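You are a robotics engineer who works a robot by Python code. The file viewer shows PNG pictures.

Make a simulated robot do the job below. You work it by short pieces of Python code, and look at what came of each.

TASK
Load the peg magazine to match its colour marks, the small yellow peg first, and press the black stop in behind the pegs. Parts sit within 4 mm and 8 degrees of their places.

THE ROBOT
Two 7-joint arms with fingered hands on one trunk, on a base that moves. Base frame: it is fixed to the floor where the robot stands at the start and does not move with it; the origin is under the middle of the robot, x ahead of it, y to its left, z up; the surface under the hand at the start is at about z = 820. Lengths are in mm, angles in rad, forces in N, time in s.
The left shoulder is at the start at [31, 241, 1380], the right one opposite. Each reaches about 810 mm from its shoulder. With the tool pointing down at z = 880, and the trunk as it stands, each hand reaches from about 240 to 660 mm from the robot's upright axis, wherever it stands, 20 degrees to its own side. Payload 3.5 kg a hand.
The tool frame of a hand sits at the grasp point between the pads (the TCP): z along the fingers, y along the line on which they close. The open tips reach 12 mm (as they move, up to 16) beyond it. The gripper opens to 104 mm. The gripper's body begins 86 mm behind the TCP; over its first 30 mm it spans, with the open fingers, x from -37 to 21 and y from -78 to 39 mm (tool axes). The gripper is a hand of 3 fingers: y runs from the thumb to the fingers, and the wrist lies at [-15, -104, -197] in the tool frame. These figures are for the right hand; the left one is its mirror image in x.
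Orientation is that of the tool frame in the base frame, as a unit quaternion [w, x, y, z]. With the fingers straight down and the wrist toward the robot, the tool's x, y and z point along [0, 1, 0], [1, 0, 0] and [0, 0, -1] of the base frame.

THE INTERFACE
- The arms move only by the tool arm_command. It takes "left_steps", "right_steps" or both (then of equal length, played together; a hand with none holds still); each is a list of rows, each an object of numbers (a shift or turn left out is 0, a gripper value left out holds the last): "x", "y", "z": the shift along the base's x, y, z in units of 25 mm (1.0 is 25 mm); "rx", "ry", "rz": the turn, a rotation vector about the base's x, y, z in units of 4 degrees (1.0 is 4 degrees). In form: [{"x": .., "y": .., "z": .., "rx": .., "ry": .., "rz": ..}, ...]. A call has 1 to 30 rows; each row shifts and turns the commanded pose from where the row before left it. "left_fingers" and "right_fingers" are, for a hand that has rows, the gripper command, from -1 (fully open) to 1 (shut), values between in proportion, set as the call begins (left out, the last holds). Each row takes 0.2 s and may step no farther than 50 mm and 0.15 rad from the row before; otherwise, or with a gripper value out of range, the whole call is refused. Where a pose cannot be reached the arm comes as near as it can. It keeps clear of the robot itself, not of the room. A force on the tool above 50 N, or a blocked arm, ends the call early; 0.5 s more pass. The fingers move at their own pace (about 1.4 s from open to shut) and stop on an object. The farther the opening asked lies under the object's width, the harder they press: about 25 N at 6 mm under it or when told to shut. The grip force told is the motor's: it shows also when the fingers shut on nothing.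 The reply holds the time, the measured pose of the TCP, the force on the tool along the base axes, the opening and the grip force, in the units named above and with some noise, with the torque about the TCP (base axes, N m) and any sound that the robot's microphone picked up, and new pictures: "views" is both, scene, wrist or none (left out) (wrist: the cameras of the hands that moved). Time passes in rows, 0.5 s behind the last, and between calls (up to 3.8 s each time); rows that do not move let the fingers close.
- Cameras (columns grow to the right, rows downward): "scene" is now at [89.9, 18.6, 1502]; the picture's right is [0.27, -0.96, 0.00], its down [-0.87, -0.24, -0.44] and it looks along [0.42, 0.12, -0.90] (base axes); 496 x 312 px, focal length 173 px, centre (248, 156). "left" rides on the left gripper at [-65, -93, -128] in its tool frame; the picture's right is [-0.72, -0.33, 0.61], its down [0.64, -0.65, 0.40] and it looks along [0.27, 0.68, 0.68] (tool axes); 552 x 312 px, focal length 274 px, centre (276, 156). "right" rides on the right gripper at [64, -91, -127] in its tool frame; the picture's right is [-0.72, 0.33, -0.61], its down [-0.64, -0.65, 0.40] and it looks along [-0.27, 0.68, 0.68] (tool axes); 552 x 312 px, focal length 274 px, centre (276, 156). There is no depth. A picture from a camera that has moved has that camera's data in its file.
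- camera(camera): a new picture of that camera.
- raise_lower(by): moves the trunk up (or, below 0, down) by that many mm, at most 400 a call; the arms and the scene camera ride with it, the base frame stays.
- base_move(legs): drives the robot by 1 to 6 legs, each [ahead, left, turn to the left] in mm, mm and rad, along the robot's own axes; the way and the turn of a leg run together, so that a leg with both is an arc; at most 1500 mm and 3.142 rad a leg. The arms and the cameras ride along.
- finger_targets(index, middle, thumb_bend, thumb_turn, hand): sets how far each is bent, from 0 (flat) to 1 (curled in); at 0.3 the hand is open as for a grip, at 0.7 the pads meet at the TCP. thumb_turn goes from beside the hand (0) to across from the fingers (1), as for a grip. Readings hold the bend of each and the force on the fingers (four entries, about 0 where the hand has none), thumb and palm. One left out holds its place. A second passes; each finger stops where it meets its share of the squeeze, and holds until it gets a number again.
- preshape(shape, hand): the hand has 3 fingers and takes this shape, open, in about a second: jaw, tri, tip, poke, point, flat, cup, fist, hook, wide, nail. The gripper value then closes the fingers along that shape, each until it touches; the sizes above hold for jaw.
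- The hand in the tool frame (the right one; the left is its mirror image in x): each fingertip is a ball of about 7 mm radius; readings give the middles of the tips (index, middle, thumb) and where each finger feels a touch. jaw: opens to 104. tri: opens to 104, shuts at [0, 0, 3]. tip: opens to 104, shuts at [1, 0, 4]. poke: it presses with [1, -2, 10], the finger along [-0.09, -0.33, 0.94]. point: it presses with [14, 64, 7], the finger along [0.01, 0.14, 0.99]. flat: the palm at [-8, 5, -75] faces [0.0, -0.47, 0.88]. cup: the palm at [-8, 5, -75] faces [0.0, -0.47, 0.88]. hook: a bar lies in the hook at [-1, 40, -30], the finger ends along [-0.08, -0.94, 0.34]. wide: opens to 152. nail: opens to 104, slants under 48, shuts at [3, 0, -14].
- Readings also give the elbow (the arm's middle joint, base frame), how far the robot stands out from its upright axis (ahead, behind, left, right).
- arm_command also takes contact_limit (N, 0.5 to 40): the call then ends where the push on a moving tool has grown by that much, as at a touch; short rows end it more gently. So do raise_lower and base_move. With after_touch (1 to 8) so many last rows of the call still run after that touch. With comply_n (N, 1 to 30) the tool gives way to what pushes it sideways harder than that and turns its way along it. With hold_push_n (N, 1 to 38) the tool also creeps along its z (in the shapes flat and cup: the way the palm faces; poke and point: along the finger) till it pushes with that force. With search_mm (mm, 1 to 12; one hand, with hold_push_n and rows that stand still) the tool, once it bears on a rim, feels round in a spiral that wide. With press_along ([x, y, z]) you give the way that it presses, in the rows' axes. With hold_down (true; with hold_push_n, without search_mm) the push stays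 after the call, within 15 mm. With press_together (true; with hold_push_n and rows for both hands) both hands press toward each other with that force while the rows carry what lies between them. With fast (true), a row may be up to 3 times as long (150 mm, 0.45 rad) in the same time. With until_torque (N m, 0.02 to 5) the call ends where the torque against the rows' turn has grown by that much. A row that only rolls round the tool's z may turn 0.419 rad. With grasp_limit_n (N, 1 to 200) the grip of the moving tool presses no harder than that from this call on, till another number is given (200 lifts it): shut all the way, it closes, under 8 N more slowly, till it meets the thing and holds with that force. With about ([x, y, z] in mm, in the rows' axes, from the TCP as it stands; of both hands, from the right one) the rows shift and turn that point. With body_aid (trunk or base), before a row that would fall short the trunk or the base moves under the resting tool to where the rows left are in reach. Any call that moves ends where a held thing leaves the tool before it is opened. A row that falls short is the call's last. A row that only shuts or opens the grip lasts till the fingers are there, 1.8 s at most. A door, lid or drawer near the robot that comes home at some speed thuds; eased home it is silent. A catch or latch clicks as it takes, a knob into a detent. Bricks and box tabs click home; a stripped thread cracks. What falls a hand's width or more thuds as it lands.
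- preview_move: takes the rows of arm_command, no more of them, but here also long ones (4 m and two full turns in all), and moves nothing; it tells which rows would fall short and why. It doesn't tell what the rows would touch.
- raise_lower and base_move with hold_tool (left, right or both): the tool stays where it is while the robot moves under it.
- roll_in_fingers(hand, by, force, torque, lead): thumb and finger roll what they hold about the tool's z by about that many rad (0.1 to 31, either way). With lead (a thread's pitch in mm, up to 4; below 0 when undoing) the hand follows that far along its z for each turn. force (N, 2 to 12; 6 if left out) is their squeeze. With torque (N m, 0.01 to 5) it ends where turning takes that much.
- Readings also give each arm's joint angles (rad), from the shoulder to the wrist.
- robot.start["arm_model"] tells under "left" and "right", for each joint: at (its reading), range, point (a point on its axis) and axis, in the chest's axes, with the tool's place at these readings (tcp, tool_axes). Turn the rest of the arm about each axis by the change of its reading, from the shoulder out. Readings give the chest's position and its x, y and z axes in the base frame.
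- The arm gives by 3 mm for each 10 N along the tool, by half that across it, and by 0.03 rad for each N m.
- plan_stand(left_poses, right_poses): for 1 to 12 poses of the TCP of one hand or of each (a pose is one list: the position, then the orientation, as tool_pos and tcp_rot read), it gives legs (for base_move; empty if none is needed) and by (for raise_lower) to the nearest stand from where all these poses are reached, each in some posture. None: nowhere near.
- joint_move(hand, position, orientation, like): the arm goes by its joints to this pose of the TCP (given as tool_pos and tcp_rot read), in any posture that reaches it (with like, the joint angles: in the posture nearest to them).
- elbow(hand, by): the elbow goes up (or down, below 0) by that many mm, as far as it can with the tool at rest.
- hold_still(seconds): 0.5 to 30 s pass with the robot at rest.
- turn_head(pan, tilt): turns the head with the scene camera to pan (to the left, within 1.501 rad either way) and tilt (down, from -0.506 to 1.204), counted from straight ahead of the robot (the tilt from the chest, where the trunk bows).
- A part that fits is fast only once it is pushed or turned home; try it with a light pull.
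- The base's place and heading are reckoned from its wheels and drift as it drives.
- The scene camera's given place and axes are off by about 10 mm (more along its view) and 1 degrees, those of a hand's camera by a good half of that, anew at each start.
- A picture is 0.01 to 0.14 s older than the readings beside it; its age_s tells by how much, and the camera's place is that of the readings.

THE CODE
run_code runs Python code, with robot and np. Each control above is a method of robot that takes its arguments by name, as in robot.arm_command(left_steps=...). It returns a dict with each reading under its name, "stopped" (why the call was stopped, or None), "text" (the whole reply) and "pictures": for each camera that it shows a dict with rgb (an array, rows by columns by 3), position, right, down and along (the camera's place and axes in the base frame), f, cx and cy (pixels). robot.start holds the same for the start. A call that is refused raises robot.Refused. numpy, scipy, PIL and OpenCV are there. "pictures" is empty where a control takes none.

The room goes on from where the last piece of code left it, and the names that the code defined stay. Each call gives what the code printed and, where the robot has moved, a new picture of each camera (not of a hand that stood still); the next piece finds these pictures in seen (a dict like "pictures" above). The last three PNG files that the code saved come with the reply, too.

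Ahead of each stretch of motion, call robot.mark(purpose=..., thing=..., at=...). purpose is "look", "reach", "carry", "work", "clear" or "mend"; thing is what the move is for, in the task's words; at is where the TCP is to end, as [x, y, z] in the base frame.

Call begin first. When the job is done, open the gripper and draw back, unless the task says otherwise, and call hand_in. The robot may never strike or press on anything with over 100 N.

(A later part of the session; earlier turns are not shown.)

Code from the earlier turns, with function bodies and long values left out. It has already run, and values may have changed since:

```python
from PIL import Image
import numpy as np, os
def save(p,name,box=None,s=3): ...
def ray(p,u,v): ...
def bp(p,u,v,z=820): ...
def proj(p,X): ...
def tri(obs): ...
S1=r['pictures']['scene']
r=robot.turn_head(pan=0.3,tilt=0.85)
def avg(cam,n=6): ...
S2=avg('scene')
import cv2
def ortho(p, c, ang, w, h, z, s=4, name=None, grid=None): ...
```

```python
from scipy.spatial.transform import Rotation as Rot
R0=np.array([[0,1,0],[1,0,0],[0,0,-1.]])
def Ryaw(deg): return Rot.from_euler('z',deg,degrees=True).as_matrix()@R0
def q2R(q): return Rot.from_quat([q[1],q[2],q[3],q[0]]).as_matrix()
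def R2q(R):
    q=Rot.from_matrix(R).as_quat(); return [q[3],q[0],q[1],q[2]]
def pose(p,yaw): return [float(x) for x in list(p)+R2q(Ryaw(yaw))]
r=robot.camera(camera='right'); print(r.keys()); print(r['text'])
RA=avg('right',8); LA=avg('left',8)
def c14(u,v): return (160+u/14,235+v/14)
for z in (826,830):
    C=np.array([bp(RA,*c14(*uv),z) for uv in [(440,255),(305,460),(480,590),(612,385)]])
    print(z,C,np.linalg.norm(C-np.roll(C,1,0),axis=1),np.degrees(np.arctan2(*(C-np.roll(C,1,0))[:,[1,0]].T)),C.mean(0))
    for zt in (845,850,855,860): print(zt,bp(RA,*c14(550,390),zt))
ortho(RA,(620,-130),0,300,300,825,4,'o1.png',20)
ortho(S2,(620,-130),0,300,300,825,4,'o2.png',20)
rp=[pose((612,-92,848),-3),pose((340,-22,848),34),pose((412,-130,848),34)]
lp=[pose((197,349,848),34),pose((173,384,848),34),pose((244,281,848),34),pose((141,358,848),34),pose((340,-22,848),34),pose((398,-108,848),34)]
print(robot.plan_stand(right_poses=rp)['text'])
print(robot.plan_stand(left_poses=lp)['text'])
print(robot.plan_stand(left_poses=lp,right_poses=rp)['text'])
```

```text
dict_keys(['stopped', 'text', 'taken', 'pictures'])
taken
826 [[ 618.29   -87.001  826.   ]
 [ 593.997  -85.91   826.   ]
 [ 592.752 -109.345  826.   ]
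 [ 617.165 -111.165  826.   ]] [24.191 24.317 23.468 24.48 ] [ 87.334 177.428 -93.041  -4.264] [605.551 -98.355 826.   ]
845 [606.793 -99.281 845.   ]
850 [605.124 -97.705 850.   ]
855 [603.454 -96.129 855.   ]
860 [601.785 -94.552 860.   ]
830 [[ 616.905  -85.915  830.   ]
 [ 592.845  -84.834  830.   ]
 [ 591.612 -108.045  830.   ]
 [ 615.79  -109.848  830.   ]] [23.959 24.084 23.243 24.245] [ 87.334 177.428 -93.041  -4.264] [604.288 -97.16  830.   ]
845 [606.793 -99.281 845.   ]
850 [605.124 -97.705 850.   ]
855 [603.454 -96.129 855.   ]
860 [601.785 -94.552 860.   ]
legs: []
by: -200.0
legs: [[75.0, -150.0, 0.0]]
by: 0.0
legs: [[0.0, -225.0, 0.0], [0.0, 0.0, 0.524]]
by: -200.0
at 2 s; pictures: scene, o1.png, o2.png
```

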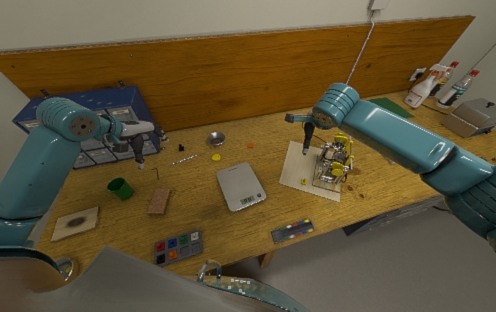

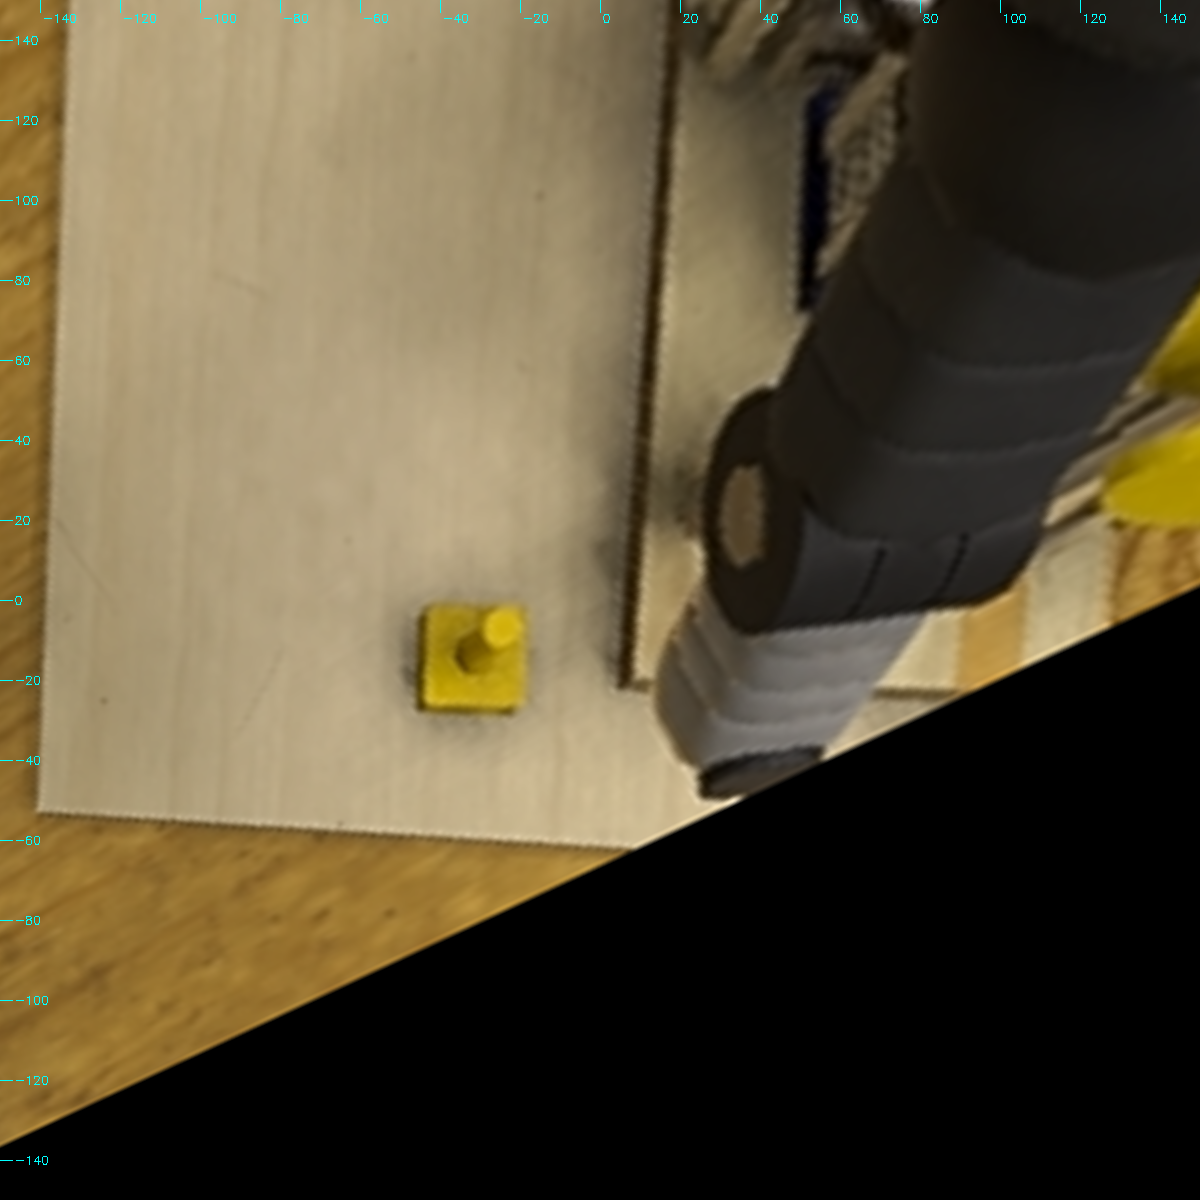

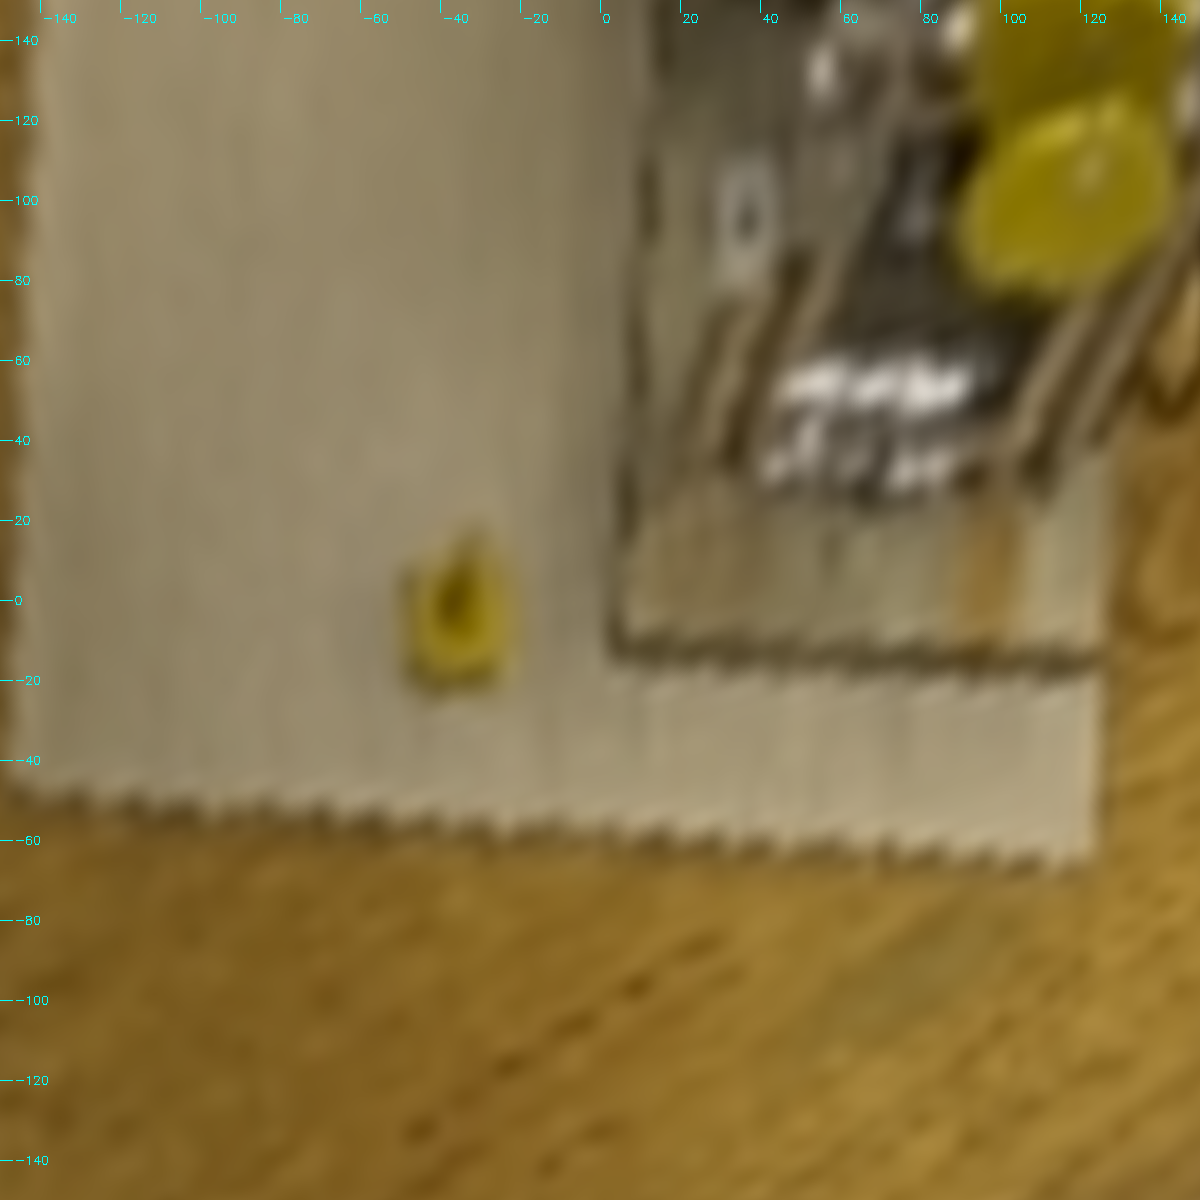

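```python
from scipy.optimize import least_squares
AM=robot.start['arm_model']
def fk(h,q):
    m=AM[h];R=np.eye(3);t=np.zeros(3);pts=[]
    for i in range(7):
        a=np.array(m['axis'][i]);p=np.array(m['point'][i])
        pts.append(R@p+t)
        Ri=Rot.from_rotvec(a/np.linalg.norm(a)*(q[i]-m['at'][i])).as_matrix()
        t=R@(p-Ri@p)+t;R=R@Ri
    return R@np.array(m['tcp'])+t,R@np.array(m['tool_axes']).T,pts
def ik(h,p,Rt,q0):
    rg=np.array(AM[h]['range']);mid=rg.mean(1);half=(rg[:,1]-rg[:,0])/2
    def f(q):
        x,R,_=fk(h,q)
        return np.r_[x-p,300*Rot.from_matrix(R@Rt.T).as_rotvec(),1.0*((q-mid)/half)**3,0.3*(q-q0)]
    s=least_squares(f,np.clip(q0,rg[:,0]+1e-3,rg[:,1]-1e-3),bounds=(rg[:,0],rg[:,1]))
    return s.x,np.linalg.norm(s.fun[:6]),np.min(np.minimum(s.x-rg[:,0],rg[:,1]-s.x))
CA=np.array(robot.start['chest axes']).T
def test(bx,by,hd,dz,verbose=True):
    Rz=Rot.from_euler('z',hd,degrees=True).as_matrix()
    c=np.array([bx,by,0])+Rz@np.array([14,5,1381+dz]);Rc=Rz@CA
    out=[]
    for h,ps in (('right',rp),('left',lp)):
        q=np.array(AM[h]['at'])
        for p in ps:
            q,e,m=ik(h,Rc.T@(np.array(p[:3])-c),Rc.T@q2R(p[3:]),q)
            el=Rc@fk(h,q)[2][3]+c
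            out.append((e,m))
            if verbose: print(h,np.round(p[:3]),round(e,1),round(m,2),np.round(q,2),np.round(fk(h,q)[2][3]),round(el[2]))
    return out
for a in [(0,-225,30,-200),(0,-225,30,0),(0,-200,25,-100),(0,-150,15,-100)]:
    print(a);test(*a)
```

```text
(0, -225, 30, -200)
right [612. -92. 848.] 0.0 0.55 [ 1.46  0.43 -1.8   1.32 -2.31  1.27 -1.45] [ 303. -342.  -39.] 1133
right [340. -22. 848.] 0.0 0.41 [ 1.54  0.21 -1.99  1.99 -2.45  1.39 -1.2 ] [ 320. -277.  -20.] 1151
right [ 412. -130.  848.] 0.0 0.24 [ 1.4   0.72 -1.87  2.21 -2.62  1.33 -1.48] [ 260. -418.  -49.] 1124
left [197. 349. 848.] 0.0 0.6 [ 0.16  0.89 -0.11  1.91  0.67 -1.23  0.43] [  78.  472. -186.] 992
left [173. 384. 848.] 0.0 0.68 [ 0.13  1.1  -0.19  1.84  0.83 -1.03  0.46] [  67.  507. -136.] 1043
left [244. 281. 848.] 0.0 0.51 [ 0.44  0.96 -0.59  2.01  0.57 -1.25  0.81] [ 121.  478. -159.] 1019
left [141. 358. 848.] 0.0 0.52 [ 0.28  1.48 -0.66  1.99  0.81 -0.74  0.87] [ 54. 539. -36.] 1143
left [340. -22. 848.] 0.0 0.28 [ 1.13  0.25 -1.59  1.96  0.46 -1.73  1.7 ] [ 291.  288. -127.] 1045
left [ 398. -108.  848.] 0.0 0.3 [ 1.25 -0.1  -1.69  1.59  0.59 -1.64  1.79] [301. 183. -97.] 1075
(0, -225, 30, 0)
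right [612. -92. 848.] 0.0 0.31 [ 1.03  0.   -1.88  0.34 -2.34  0.73 -1.57] [ 274. -214. -163.] 1210
right [340. -22. 848.] 0.0 0.0 [ 1.06  0.1  -2.11  1.43 -2.86  1.12 -1.19] [ 276. -247. -161.] 1211
right [ 412. -130.  848.] 12.7 0.0 [ 1.37  0.21 -2.57  1.62 -2.86  0.92 -0.79] [ 308. -287.  -83.] 1289
left [197. 349. 848.] 0.0 0.86 [ 0.1   0.46 -0.05  1.35  0.46 -0.77  0.02] [  76.  374. -266.] 1113
left [173. 384. 848.] 0.0 0.97 [ 0.12  0.57 -0.09  1.26  0.62 -0.71 -0.04] [  79.  402. -250.] 1129
left [244. 281. 848.] 0.0 0.81 [ 0.12  0.41 -0.25  1.44  0.23 -0.83  0.33] [  82.  355. -274.] 1105
left [141. 358. 848.] 0.0 1.08 [-0.03  0.72 -0.21  1.43  0.59 -0.63  0.22] [  41.  436. -231.] 1149
left [340. -22. 848.] 0.0 0.45 [ 0.29  0.04 -0.99  1.39 -0.35 -1.2   1.16] [ 121.  230. -286.] 1092
left [ 398. -108.  848.] 0.0 0.17 [ 0.56 -0.23 -1.33  0.95 -0.19 -1.19  1.46] [ 179.  145. -239.] 1136
(0, -200, 25, -100)
right [612. -92. 848.] 0.0 0.45 [ 1.26  0.26 -1.84  1.02 -2.41  1.05 -1.46] [ 302. -292.  -98.] 1174
right [340. -22. 848.] 0.0 0.14 [ 1.27  0.17 -2.05  1.79 -2.72  1.29 -1.26] [ 304. -267. -103.] 1169
right [ 412. -130.  848.] 0.0 0.0 [ 1.22  0.62 -1.99  1.97 -2.86  1.13 -1.44] [ 262. -394. -100.] 1174
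left [197. 349. 848.] 0.0 0.67 [-0.12  0.62  0.08  1.85  0.46 -1.07  0.29] [  19.  419. -245.] 1035
left [173. 384. 848.] 0.0 0.74 [-0.17  0.75  0.1   1.78  0.59 -0.96  0.27] [  11.  448. -220.] 1061
left [244. 281. 848.] 0.0 0.59 [-0.01  0.62 -0.2   1.92  0.27 -1.15  0.58] [  46.  412. -249.] 1031
left [141. 358. 848.] 0.0 0.6 [-0.36  0.78  0.16  1.92  0.57 -0.93  0.36] [ -28.  455. -208.] 1073
left [340. -22. 848.] 0.0 0.41 [ 0.2   0.01 -0.86  1.78 -0.41 -1.54  0.98] [  99.  223. -292.] 986
left [ 398. -108.  848.] 0.0 0.26 [ 0.57 -0.15 -1.23  1.39 -0.17 -1.58  1.36] [ 188.  170. -242.] 1034
(0, -150, 15, -100)
right [612. -92. 848.] 0.0 0.46 [ 1.25  0.14 -1.84  0.92 -2.4   0.97 -1.6 ] [ 305. -257. -101.] 1170
right [340. -22. 848.] 0.0 0.08 [ 1.23  0.18 -2.02  1.83 -2.78  1.24 -1.4 ] [ 299. -270. -114.] 1158
right [ 412. -130.  848.] 0.0 0.01 [ 1.06  0.64 -1.78  1.94 -2.86  1.06 -1.75] [ 244. -397. -131.] 1143
left [197. 349. 848.] 0.0 0.42 [-0.42  0.41  0.36  2.09  0.35 -1.11  0.28] [ -67.  371. -259.] 1024
left [173. 384. 848.] 0.0 0.48 [-0.44  0.4   0.49  2.03  0.48 -1.08  0.12] [ -73.  371. -257.] 1026
left [244. 281. 848.] 0.0 0.36 [-0.31  0.38  0.09  2.15  0.11 -1.22  0.49] [ -38.  356. -274.] 1008
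left [141. 358. 848.] 0.0 0.37 [-0.56  0.31  0.54  2.14  0.48 -1.07  0.09] [-109.  346. -253.] 1032
left [340. -22. 848.] 0.0 0.34 [ 0.06 -0.06 -0.78  1.84 -0.59 -1.57  1.  ] [  58.  201. -298.] 981
left [ 398. -108.  848.] 0.0 0.23 [ 0.48 -0.17 -1.12  1.41 -0.31 -1.67  1.4 ] [ 166.  165. -255.] 1022
at 2 s; pictures: none, as the robot has not moved
```

```python
print(tri([(S2,1011/3,512/3),(RA,880/3,897/3)]))
print(tri([(S2,1056/3,470/3),(RA,1035/3,808/3)]))
print(tri([(S2,1013/3,497/3),(RA,908/3,845/3)]))
for a in [(-10,-225,33,-200),(-20,-235,30,-200),(-10,-215,30,-180)]:
    print(a,np.round([m for e,m in test(*a,verbose=False)],2))
th=0.53;V=np.array([[np.sin(th),-(1-np.cos(th))],[1-np.cos(th),np.sin(th)]])/th
leg=np.linalg.solve(V,np.array([-10,-228])-np.array([-3.2,-5.3]));print(leg)
for f in np.linspace(.2,1,5):
    t=th*f;Vf=np.array([[np.sin(t),-(1-np.cos(t))],[1-np.cos(t),np.sin(t)]])/t
    b=Vf@(leg*f);Rz=np.array([[np.cos(t),-np.sin(t)],[np.sin(t),np.cos(t)]])
    print(b,b+Rz@[567,-37],b+Rz@[369,416])
```

```text
(array([ 591.545, -183.381,  975.281]), [np.float64(4.60938227517381), np.float64(4.609382275173732)])
(array([ 653.529, -230.635, 1002.597]), [np.float64(6.677130986456149), np.float64(6.6771309864561275)])
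(array([ 612.623, -184.559,  981.506]), [np.float64(4.314451646930974), np.float64(4.31445164693085)])
(-10, -225, 33, -200) [0.55 0.4  0.23 0.67 0.75 0.59 0.58 0.31 0.24]
(-20, -235, 30, -200) [0.58 0.41 0.27 0.68 0.76 0.6  0.59 0.32 0.3 ]
(-10, -215, 30, -180) [0.52 0.34 0.18 0.62 0.69 0.54 0.54 0.27 0.26]
[ -65.656 -215.66 ]
[-10.823 -43.747] [556.91  -20.549] [312.093 408.959]
[-16.956 -88.393] [545.135  -5.259] [256.25  395.937]
[ -18.332 -133.437] [531.809   8.7  ] [202.098 377.08 ]
[ -14.933 -178.375] [517.081  21.171] [150.245 352.599]
[  -6.8 -222.7] [501.116  32.014] [101.274 322.77 ]
at 2 s; pictures: none, as the robot has not moved
```

```python
robot.mark(purpose="reach",thing="small yellow peg",at=[497,30,935])
r=robot.base_move(legs=[[-70,-216,0.53]])
print(r['text'])
```

```text
t: 4.7
left_tool_pos: [100.6, 318.2, 1109.5]
left_tcp_rot: [-0.001, 0.499, 0.867, 0.0]
left_contact_force: [0.3, 0.8, 1.4]
left_ft_torque: [0.03, 0.01, 0.01]
left_grip_width: 103.5
left_grip_force: 0.1
left_shape: jaw
left_bend: [0.3, 0.3, 0.3, 0.97]
left_finger forces: [0.1, 0.0, 0.1, 0.0, 0.0, 0.0]
left_fingertips: [[-6.2, 57.0, 3.1], [11.3, 59.3, 4.1], [0.0, -58.9, 1.8]]
left_joint angles: [-0.143, 0.787, 0.435, 2.22, 0.845, -1.497, 0.194]
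left_elbow: [-225.7, 183.9, 1177.1]
right_tool_pos: [497.2, 25.2, 1116.0]
right_tcp_rot: [0.0, 0.5, 0.866, -0.001]
right_contact_force: [-0.8, 0.2, -0.7]
right_ft_torque: [-0.03, -0.01, -0.03]
right_grip_width: 103.4
right_grip_force: 0.0
right_shape: jaw
right_bend: [0.3, 0.3, 0.3, 0.97]
right_finger forces: [0.0, 0.0, 0.0, 0.0, 0.1, 0.0]
right_fingertips: [[5.7, 58.0, 3.8], [-11.0, 59.3, 4.3], [0.2, -58.7, 1.8]]
right_joint angles: [1.276, 0.258, -1.323, 1.436, -2.487, 1.398, -2.004]
right_elbow: [408.6, -319.6, 1292.5]
trunk travel left (down, up): [-475.0, 279.0]
robot x, y, heading: [-12.7, -227.5, 0.527]
stands out: [642.0, 240.0, 533.0, 360.0]
chest position: [-1.7, -221.3, 1381.9]
chest axes: [[0.865, 0.5009, -0.0299], [-0.5011, 0.8654, 0.0005], [0.0261, 0.0146, 0.9996]]
head pan, tilt: [0.3, 0.852]
at 5 s; pictures: scene, right, left
```

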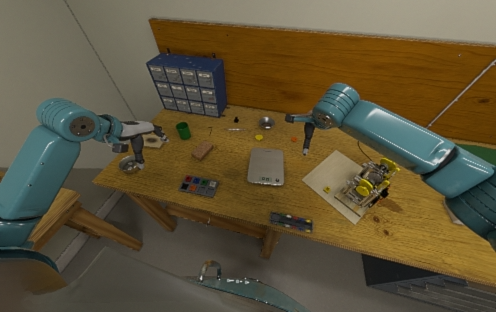

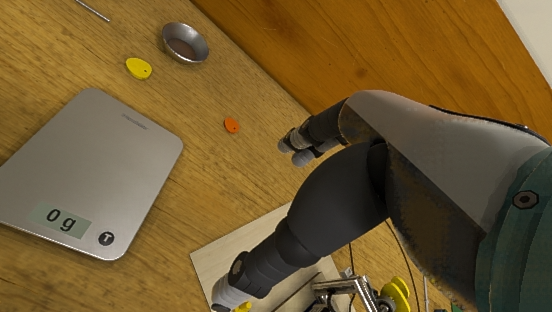

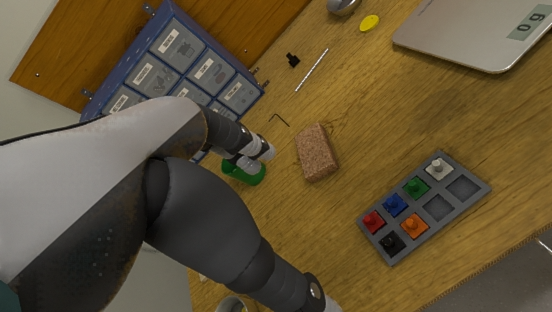

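```python
def snap(cam,r,n=6):
    p=avg(cam,n)
    if cam!='scene':
        p['tcp']=np.array(r[cam+'_tool_pos']);p['R']=q2R(r[cam+'_tcp_rot']);p['tips']=np.array(r[cam+'_fingertips'])
    return p
S3=snap('scene',r);RB=snap('right',r);LB=snap('left',r)
save(LB,'l0.png',(340,140,500,280),8)
r=robot.raise_lower(by=-190)
print(r['text'])
S4=snap('scene',r);RC=snap('right',r);LC=snap('left',r)
save(S4,'s0.png',None,3);save(LC,'l1.png',None,3)
```

```text
t: 7.6
left_tool_pos: [100.7, 318.6, 922.6]
left_tcp_rot: [-0.001, 0.499, 0.867, -0.001]
left_contact_force: [0.4, -0.8, 0.0]
left_ft_torque: [0.01, 0.04, -0.04]
left_grip_width: 103.5
left_grip_force: 0.1
left_shape: jaw
left_bend: [0.3, 0.3, 0.3, 0.97]
left_finger forces: [0.0, 0.0, 0.0, 0.0, 0.0, 0.0]
left_fingertips: [[-6.2, 57.0, 3.1], [11.3, 59.3, 4.1], [0.0, -58.9, 1.8]]
left_joint angles: [-0.257, 0.808, 0.593, 2.335, 0.913, -1.443, 0.225]
left_elbow: [-234.2, 188.9, 999.5]
right_tool_pos: [497.8, 25.1, 926.6]
right_tcp_rot: [0.0, 0.5, 0.866, -0.002]
right_contact_force: [0.2, -0.1, 0.0]
right_ft_torque: [-0.01, 0.0, 0.01]
right_grip_width: 103.4
right_grip_force: 0.0
right_shape: jaw
right_bend: [0.3, 0.3, 0.3, 0.97]
right_finger forces: [0.0, 0.0, 0.0, 0.1, 0.0, 0.0]
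right_fingertips: [[5.7, 58.0, 3.8], [-11.0, 59.3, 4.3], [0.2, -58.7, 1.8]]
right_joint angles: [1.557, 0.335, -1.585, 1.63, -2.351, 1.365, -1.756]
right_elbow: [456.7, -318.0, 1141.6]
trunk travel left (down, up): [-285.0, 469.0]
robot x, y, heading: [-12.7, -227.9, 0.527]
stands out: [642.0, 240.0, 541.0, 370.0]
chest position: [32.1, -200.8, 1191.8]
chest axes: [[0.8568, 0.4966, -0.1388], [-0.5014, 0.8652, 0.0], [0.1201, 0.0696, 0.9903]]
head pan, tilt: [0.3, 0.852]
at 8 s; pictures: scene, right, left, l0.png, s0.png, l1.png
```

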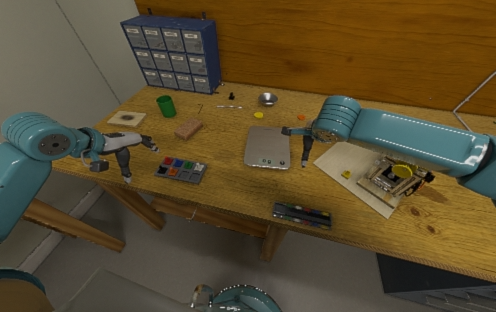

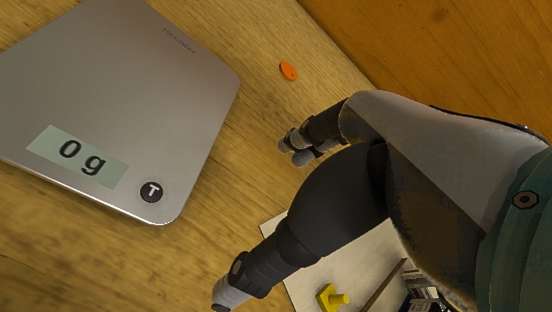

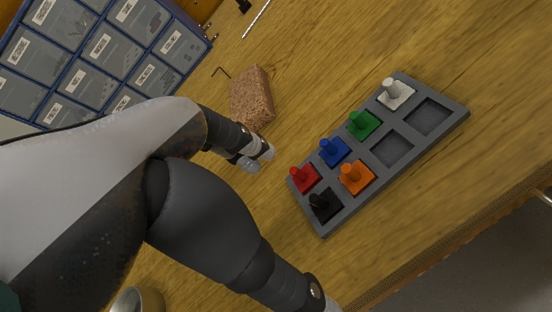

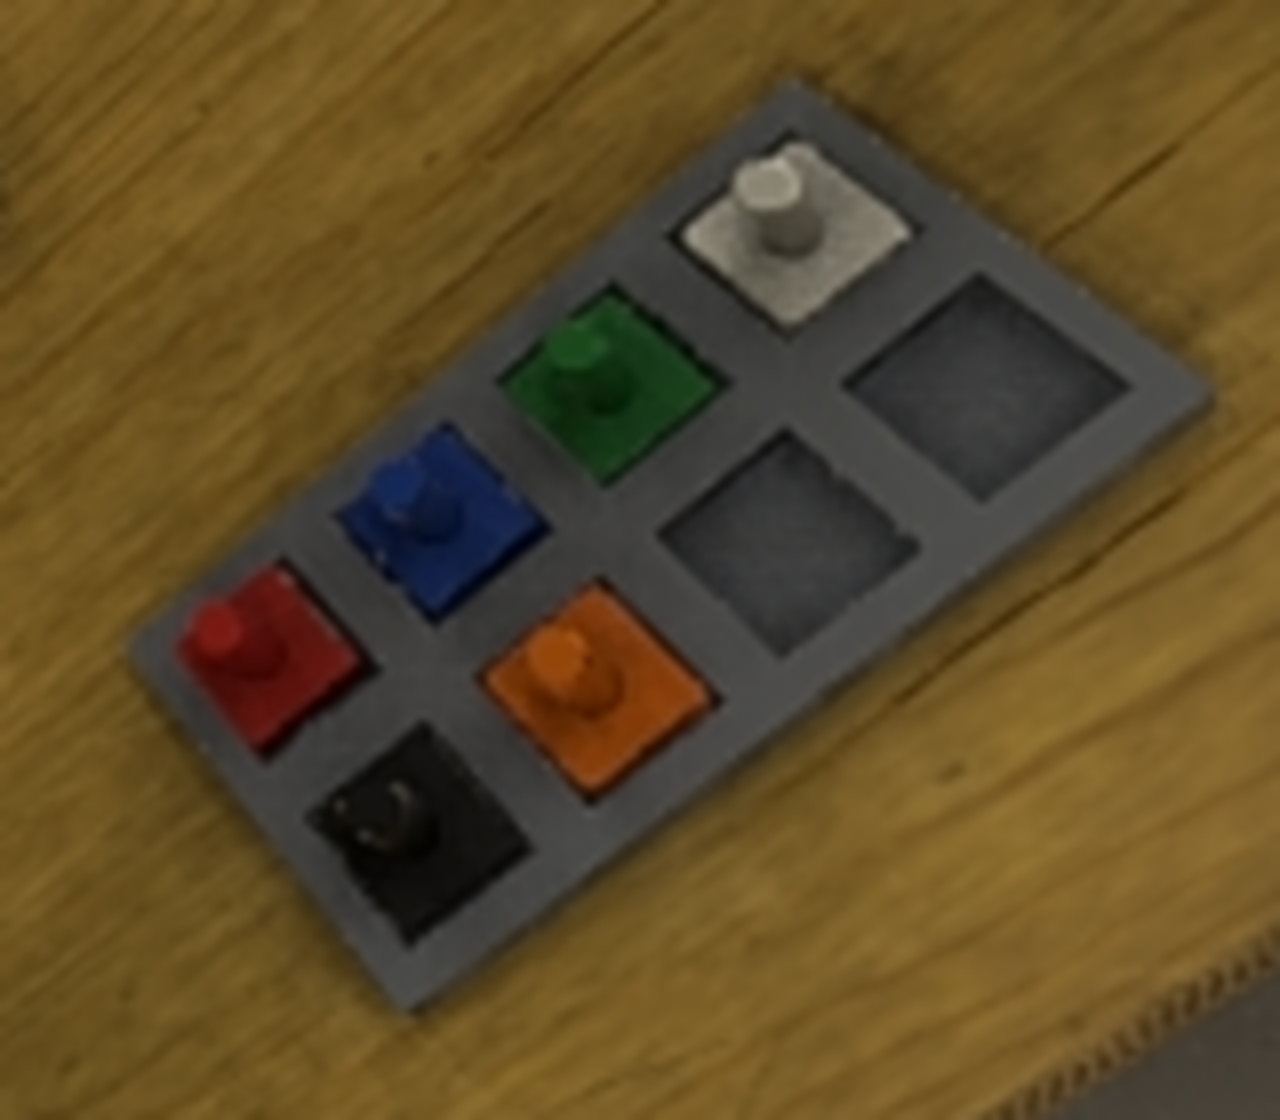

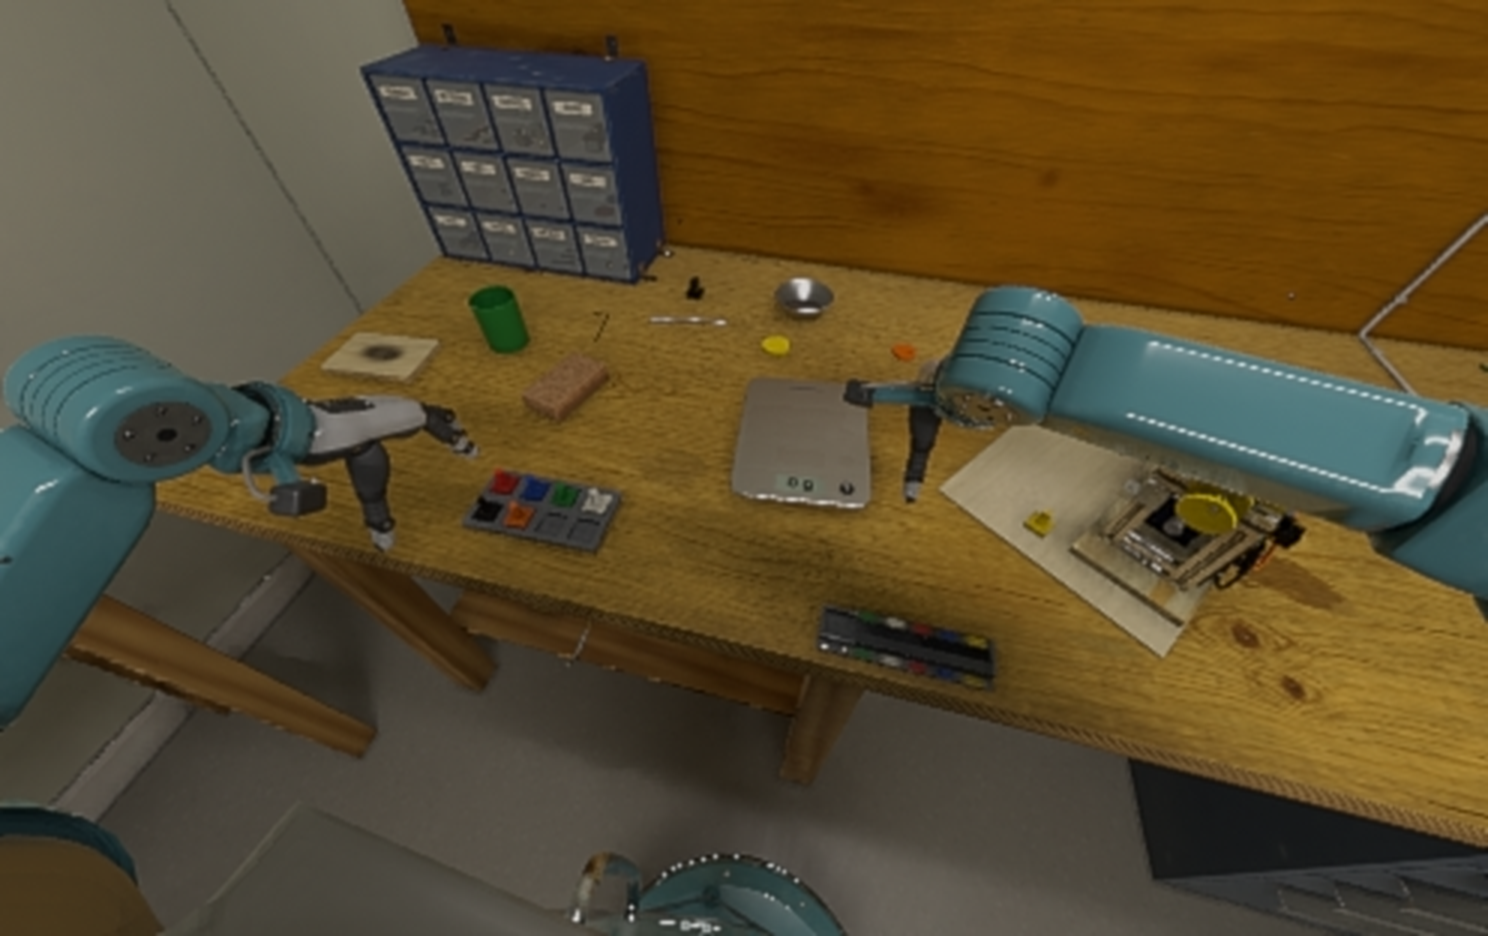

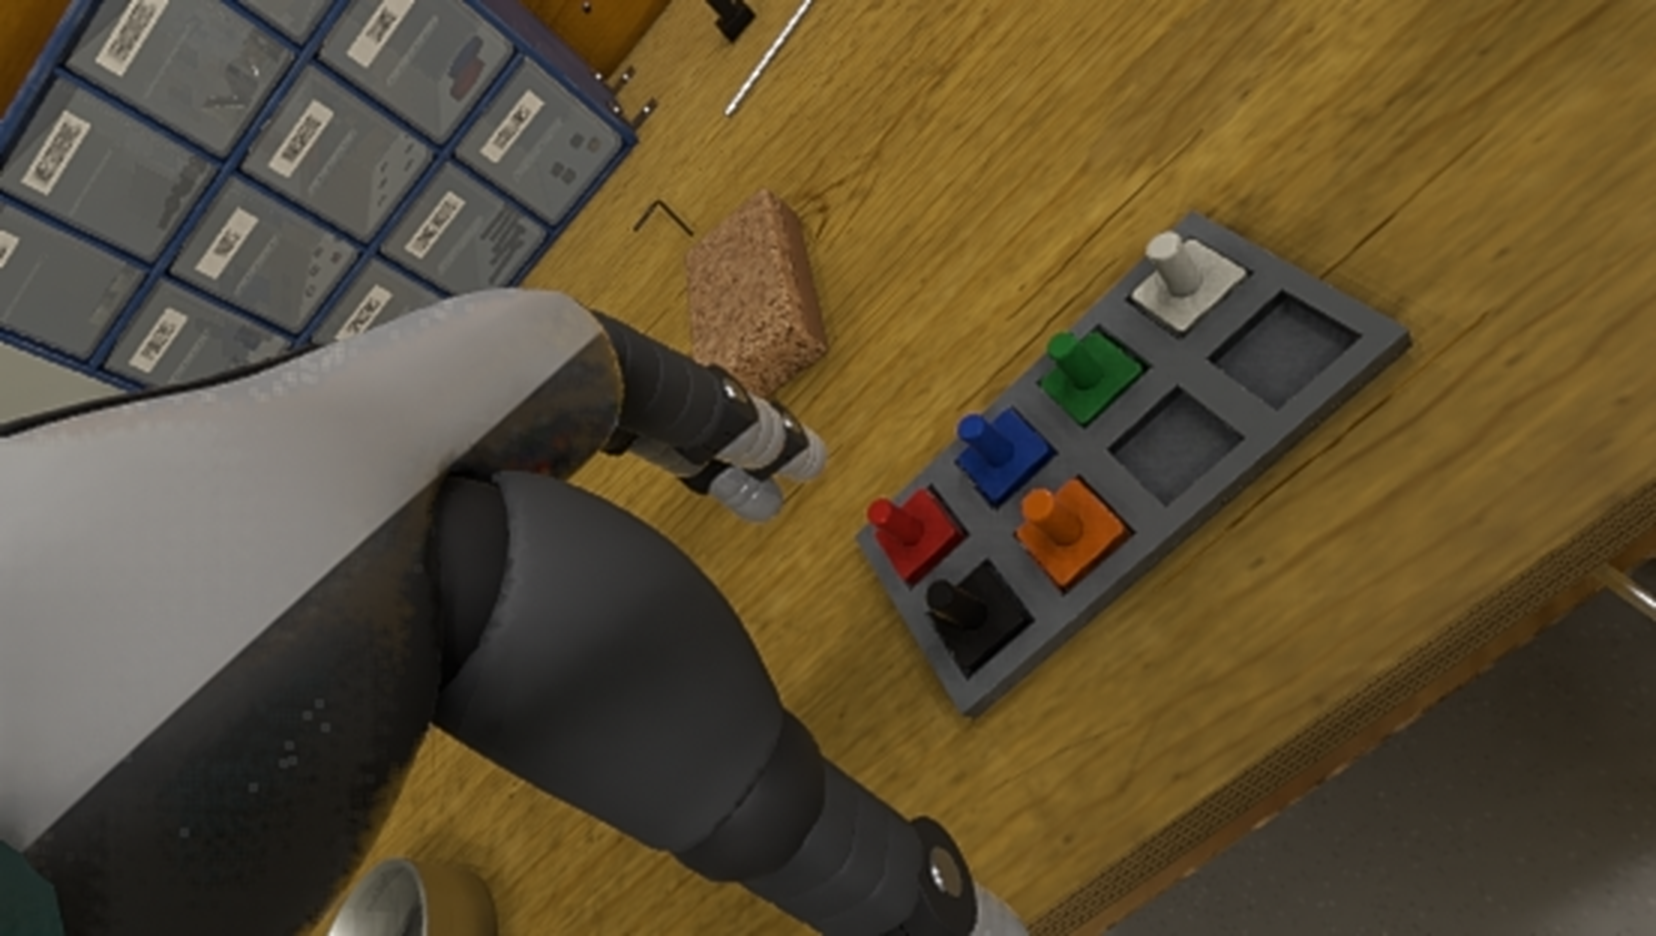

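```python
def crop(p,X,hw,s,gam=1.0):
    u,v=proj(p,X);im=np.asarray(p['rgb']).astype(np.uint8)
    im=(255*(im/255.)**gam).astype(np.uint8)
    b=(int(u-hw),int(v-hw),int(u-hw)+2*hw,int(v-hw)+2*hw)
    return Image.fromarray(im).crop(b).resize((2*hw*s,2*hw*s),Image.BICUBIC),b
def row(ims,name):
    W=sum(i.width for i in ims);H=max(i.height for i in ims);o=Image.new('RGB',(W,H));x=0
    for i in ims:o.paste(i,(x,0));x+=i.width
    o.save(name)
row([crop(LA,bp(LA,276,195),16,14,.45)[0],crop(LB,bp(LB,293,60),16,14,.45)[0],crop(LC,bp(LC,243,6),16,14,.45)[0]],'a.png')
row([crop(LC,bp(LC,335,190),50,10,.55)[0]],'b.png')
print(tri([(LA,278,196),(LB,294,62),(LC,245,7)]))
ortho(S4,(378,-78),0.59,220,100,830,6,'o1.png',20);
```

```text
(array([615.221, 547.773, 814.267]), [np.float64(8.39775959371004), np.float64(4.875664497156337), np.float64(3.585403988949644)])
at 8 s; pictures: a.png, b.png, o1.png
```

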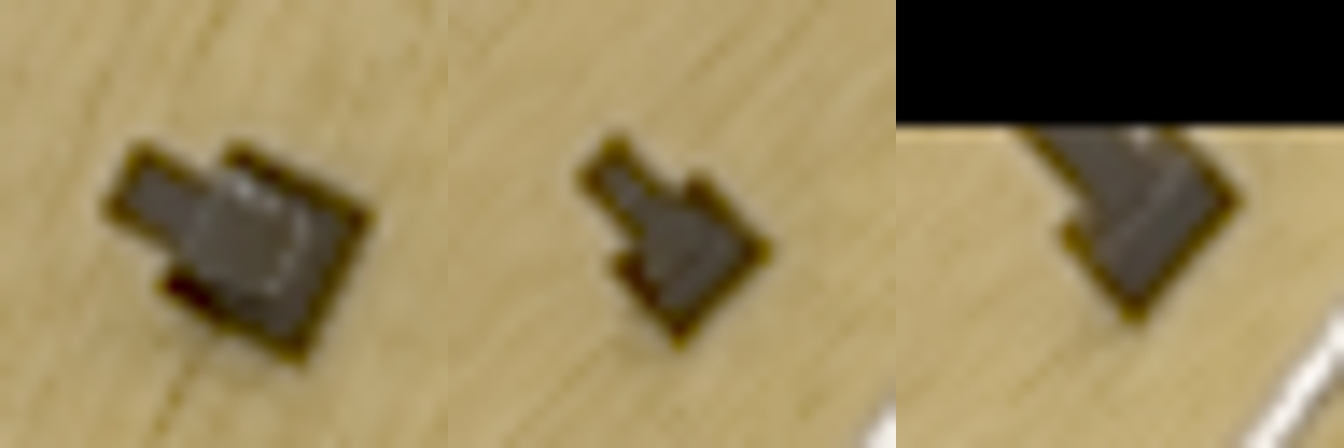

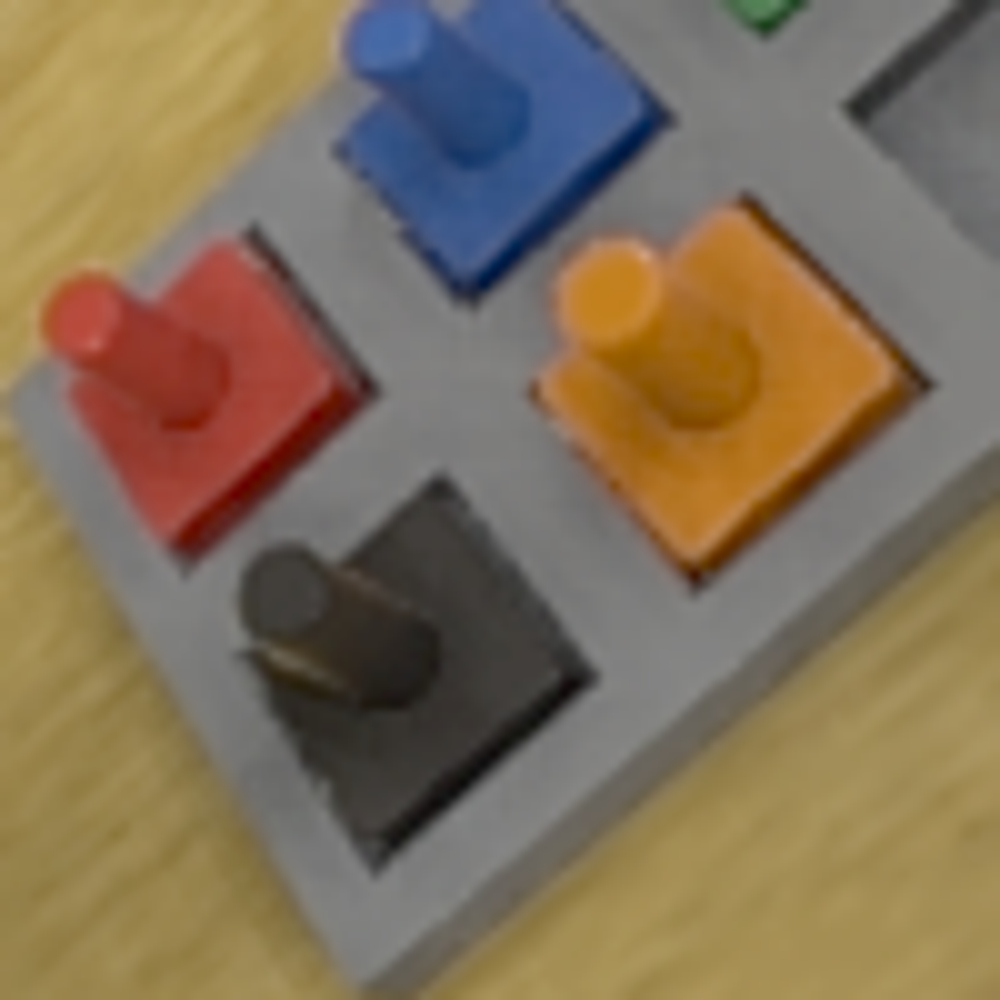

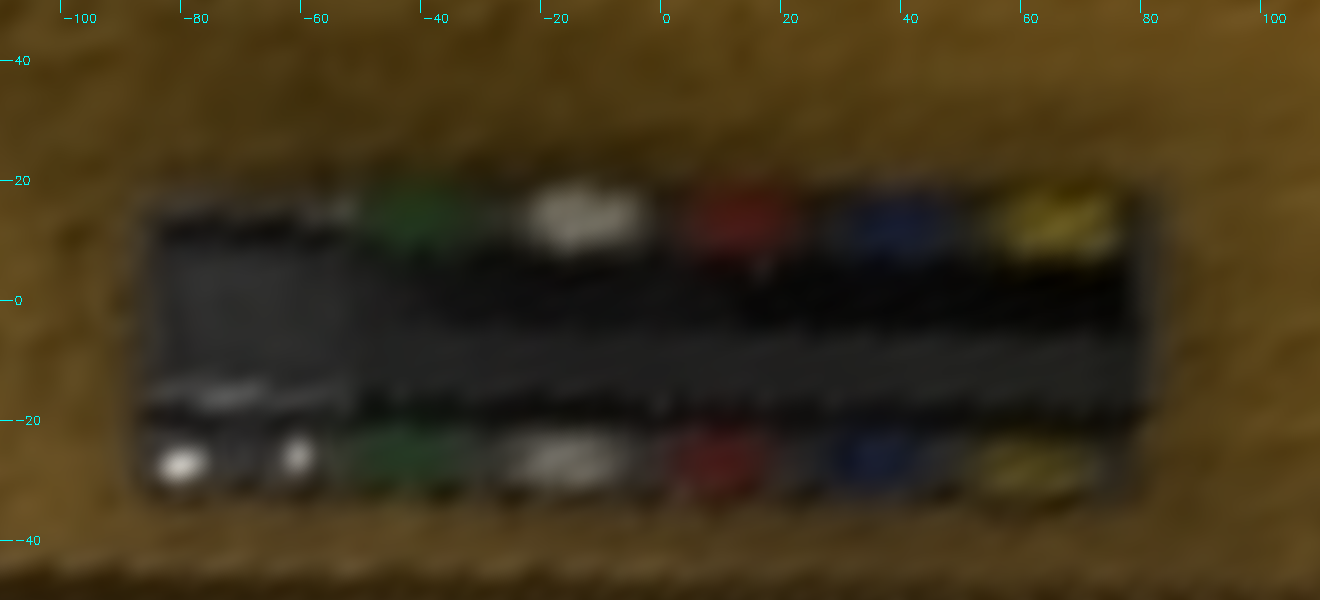

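```python
im,b=crop(RC,bp(RC,333,290),24,20);print(b);im.save('a.png')
ortho(RC,(606,-98),0,100,100,828,8,'o1.png',10)
print(bp(S4,1039/3,523/3,828))
# peg size from the left stereo pair: orange peg
def lb(u,v): return (340+u/8,140+v/8)
_,bb=crop(LC,bp(LC,335,190),50,10);print(bb)
def lc(u,v): return (bb[0]+u/10,bb[1]+v/10)
for n,a,c in [('top',(558,650),(608,292)),('footR',(708,695),(895,372)),('footB',(590,785),(695,550)),('footL',(488,678),(545,380)),('trayR',(722,700),(935,385)),('trayB',(592,805),(697,592)),('traycorner',(405,1005),(358,985))]:
    print(n,tri([(LB,*lb(*a)),(LC,*lc(*c))]))
```

```text
(308, 266, 356, 314)
[609.863 -99.129 828.   ]
(285, 139, 385, 239)
top (array([154.397, 304.406, 854.332]), [np.float64(1.2171167965882188), np.float64(1.2171167965882514)])
footR (array([149.393, 286.356, 838.485]), [np.float64(1.1186374963336445), np.float64(1.1186374963335421)])
footB (array([136.753, 305.855, 837.041]), [np.float64(0.4365889758746917), np.float64(0.4365889758747198)])
footL (array([156.103, 320.144, 835.28 ]), [np.float64(0.44769729196988284), np.float64(0.4476972919699227)])
trayR (array([150.013, 285.25 , 832.607]), [np.float64(0.8527593983688843), np.float64(0.8527593983687829)])
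trayB (array([133.721, 306.466, 835.415]), [np.float64(0.5995026215998737), np.float64(0.5995026215999484)])
traycorner (array([102.662, 340.219, 834.466]), [np.float64(0.4622954099036631), np.float64(0.4622954099037026)])
at 8 s; pictures: a.png, o1.png
```

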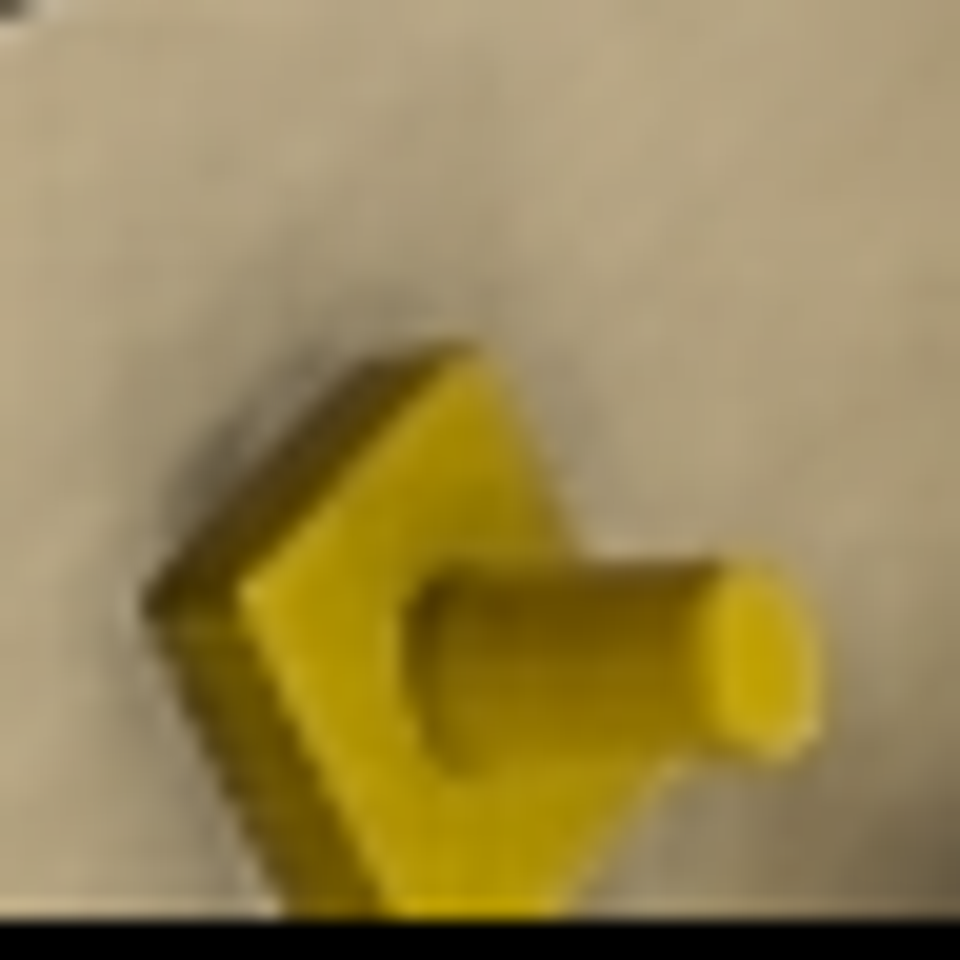

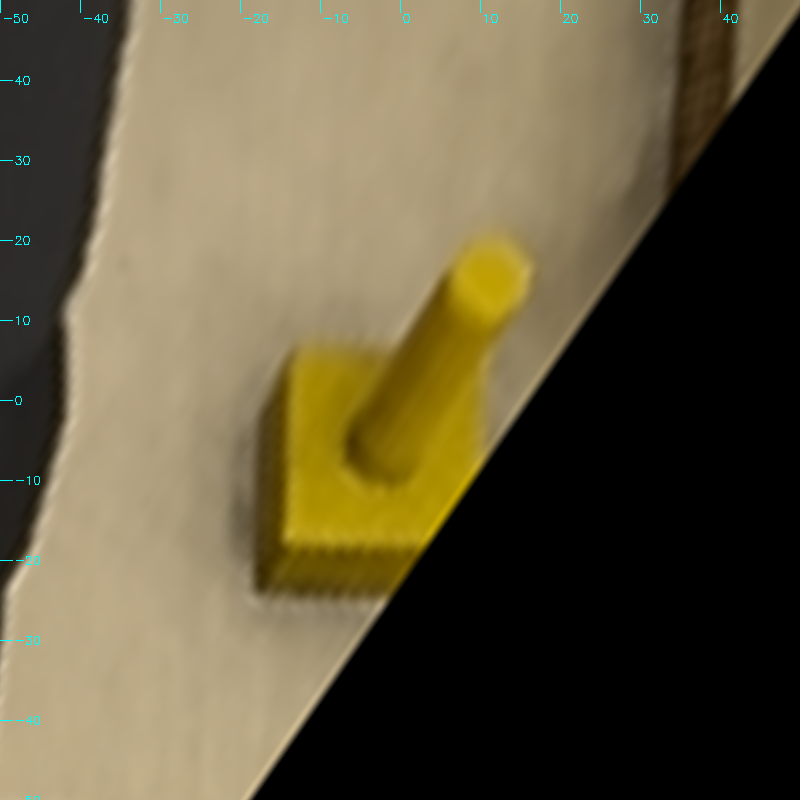

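```python
from scipy.interpolate import PchipInterpolator
state={}
def upd(r):
    global last
    last=r
    for h in ('left','right'):
        if h+'_tool_pos' in r: state[h]=(np.array(r[h+'_tool_pos'],float),q2R(r[h+'_tcp_rot']))
upd(r)
def yawof(R): return np.degrees(np.arctan2(R[1,1],R[0,1]))
def mkrows(p0,Ra,pts,Rb=None,n=None,step=30,ease=True,rot=(0,1)):
    pts=np.array([p0]+[np.array(p,float) for p in pts]);Rb=Ra if Rb is None else Rb
    s=np.r_[0,np.cumsum(np.maximum(np.linalg.norm(np.diff(pts,axis=0),axis=1),1e-3))]
    f=PchipInterpolator(s/s[-1],pts)
    w=Rot.from_matrix(Rb@Ra.T).as_rotvec()
    if n is None: n=int(max(2,np.ceil(max(s[-1]/step,np.linalg.norm(w)/0.09/(rot[1]-rot[0]))))+(1 if ease else 0))
    t=np.linspace(0,1,n+1)
    if ease: t=t-0.6*np.sin(2*np.pi*t)/(2*np.pi)*0.7
    X=f(t);a=np.clip((t-rot[0])/(rot[1]-rot[0]),0,1)
    rows=[]
    for i in range(n):
        d=(X[i+1]-X[i])/25;dw=np.degrees(w*(a[i+1]-a[i]))/4
        rows.append(dict(x=float(d[0]),y=float(d[1]),z=float(d[2]),rx=float(dw[0]),ry=float(dw[1]),rz=float(dw[2])))
    return rows
def brief(r,h):
    R=q2R(r[h+'_tcp_rot'])
    print(h,'t',r['t'],'stopped',r['stopped'],'pos',r[h+'_tool_pos'],'yaw %.2f'%yawof(R),'z',R[:,2].round(3),'F',r[h+'_contact_force'],'T',r[h+'_ft_torque'],'w',r[h+'_grip_width'],'gf',r[h+'_grip_force'])
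    print('   tips',r[h+'_fingertips'],'ff',r[h+'_finger forces'],'q',r[h+'_joint angles'])
    for k in r:
        if 'sound' in k or 'touch' in k or 'mean' in k: print('   ',k,r[k])
def gv(w): return float(1-w/52)
def go(h,pts,yaw=None,w=None,n=None,step=30,ease=True,rot=(0,1),R=None,preview=False,**kw):
    p0,Ra=state[h]
    Rb=R if R is not None else (Ryaw(yaw) if yaw is not None else None)
    rows=mkrows(p0,Ra,pts,Rb,n,step,ease,rot)
    if preview:
        print(len(rows),robot.preview_move(**{h+'_steps':rows})['text']);return
    a={h+'_steps':rows}
    if w is not None:a[h+'_fingers']=gv(w)
    r=robot.arm_command(**a,**kw);upd(r);brief(r,h);return r
go('right',[(560,-62,918),(595,-95,885)],yaw=-2,preview=True)
robot.mark(purpose="reach",thing="small yellow peg",at=[595,-95,885])
r=go('right',[(560,-62,918),(595,-95,885)],yaw=-2,w=38)
RD=snap('right',r);save(RD,'r0.png',None,3)
```

```text
8 every row is in reach
right fingertips at the last pose, as now bent (base frame): [[653.0, -90.0, 882.0], [653.0, -107.0, 881.0], [536.0, -92.0, 882.0]]
right t 9.6 stopped None pos [594.8, -95.7, 886.3] yaw -1.78 z [ 0.     0.003 -1.   ] F [-1.1, 0.0, -0.1] T [0.0, 0.04, -0.04] w 35.3 gf 0.1
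   tips [[5.9, 24.1, 4.0], [-10.6, 25.9, 4.1], [-0.2, -25.4, 2.5]] ff [0.0, 0.0, 0.0, 0.1, 0.0, 0.0] q [1.48, 0.555, -1.595, 1.6, -2.421, 1.485, -1.447]
at 10 s; pictures: scene, right, r0.png
```

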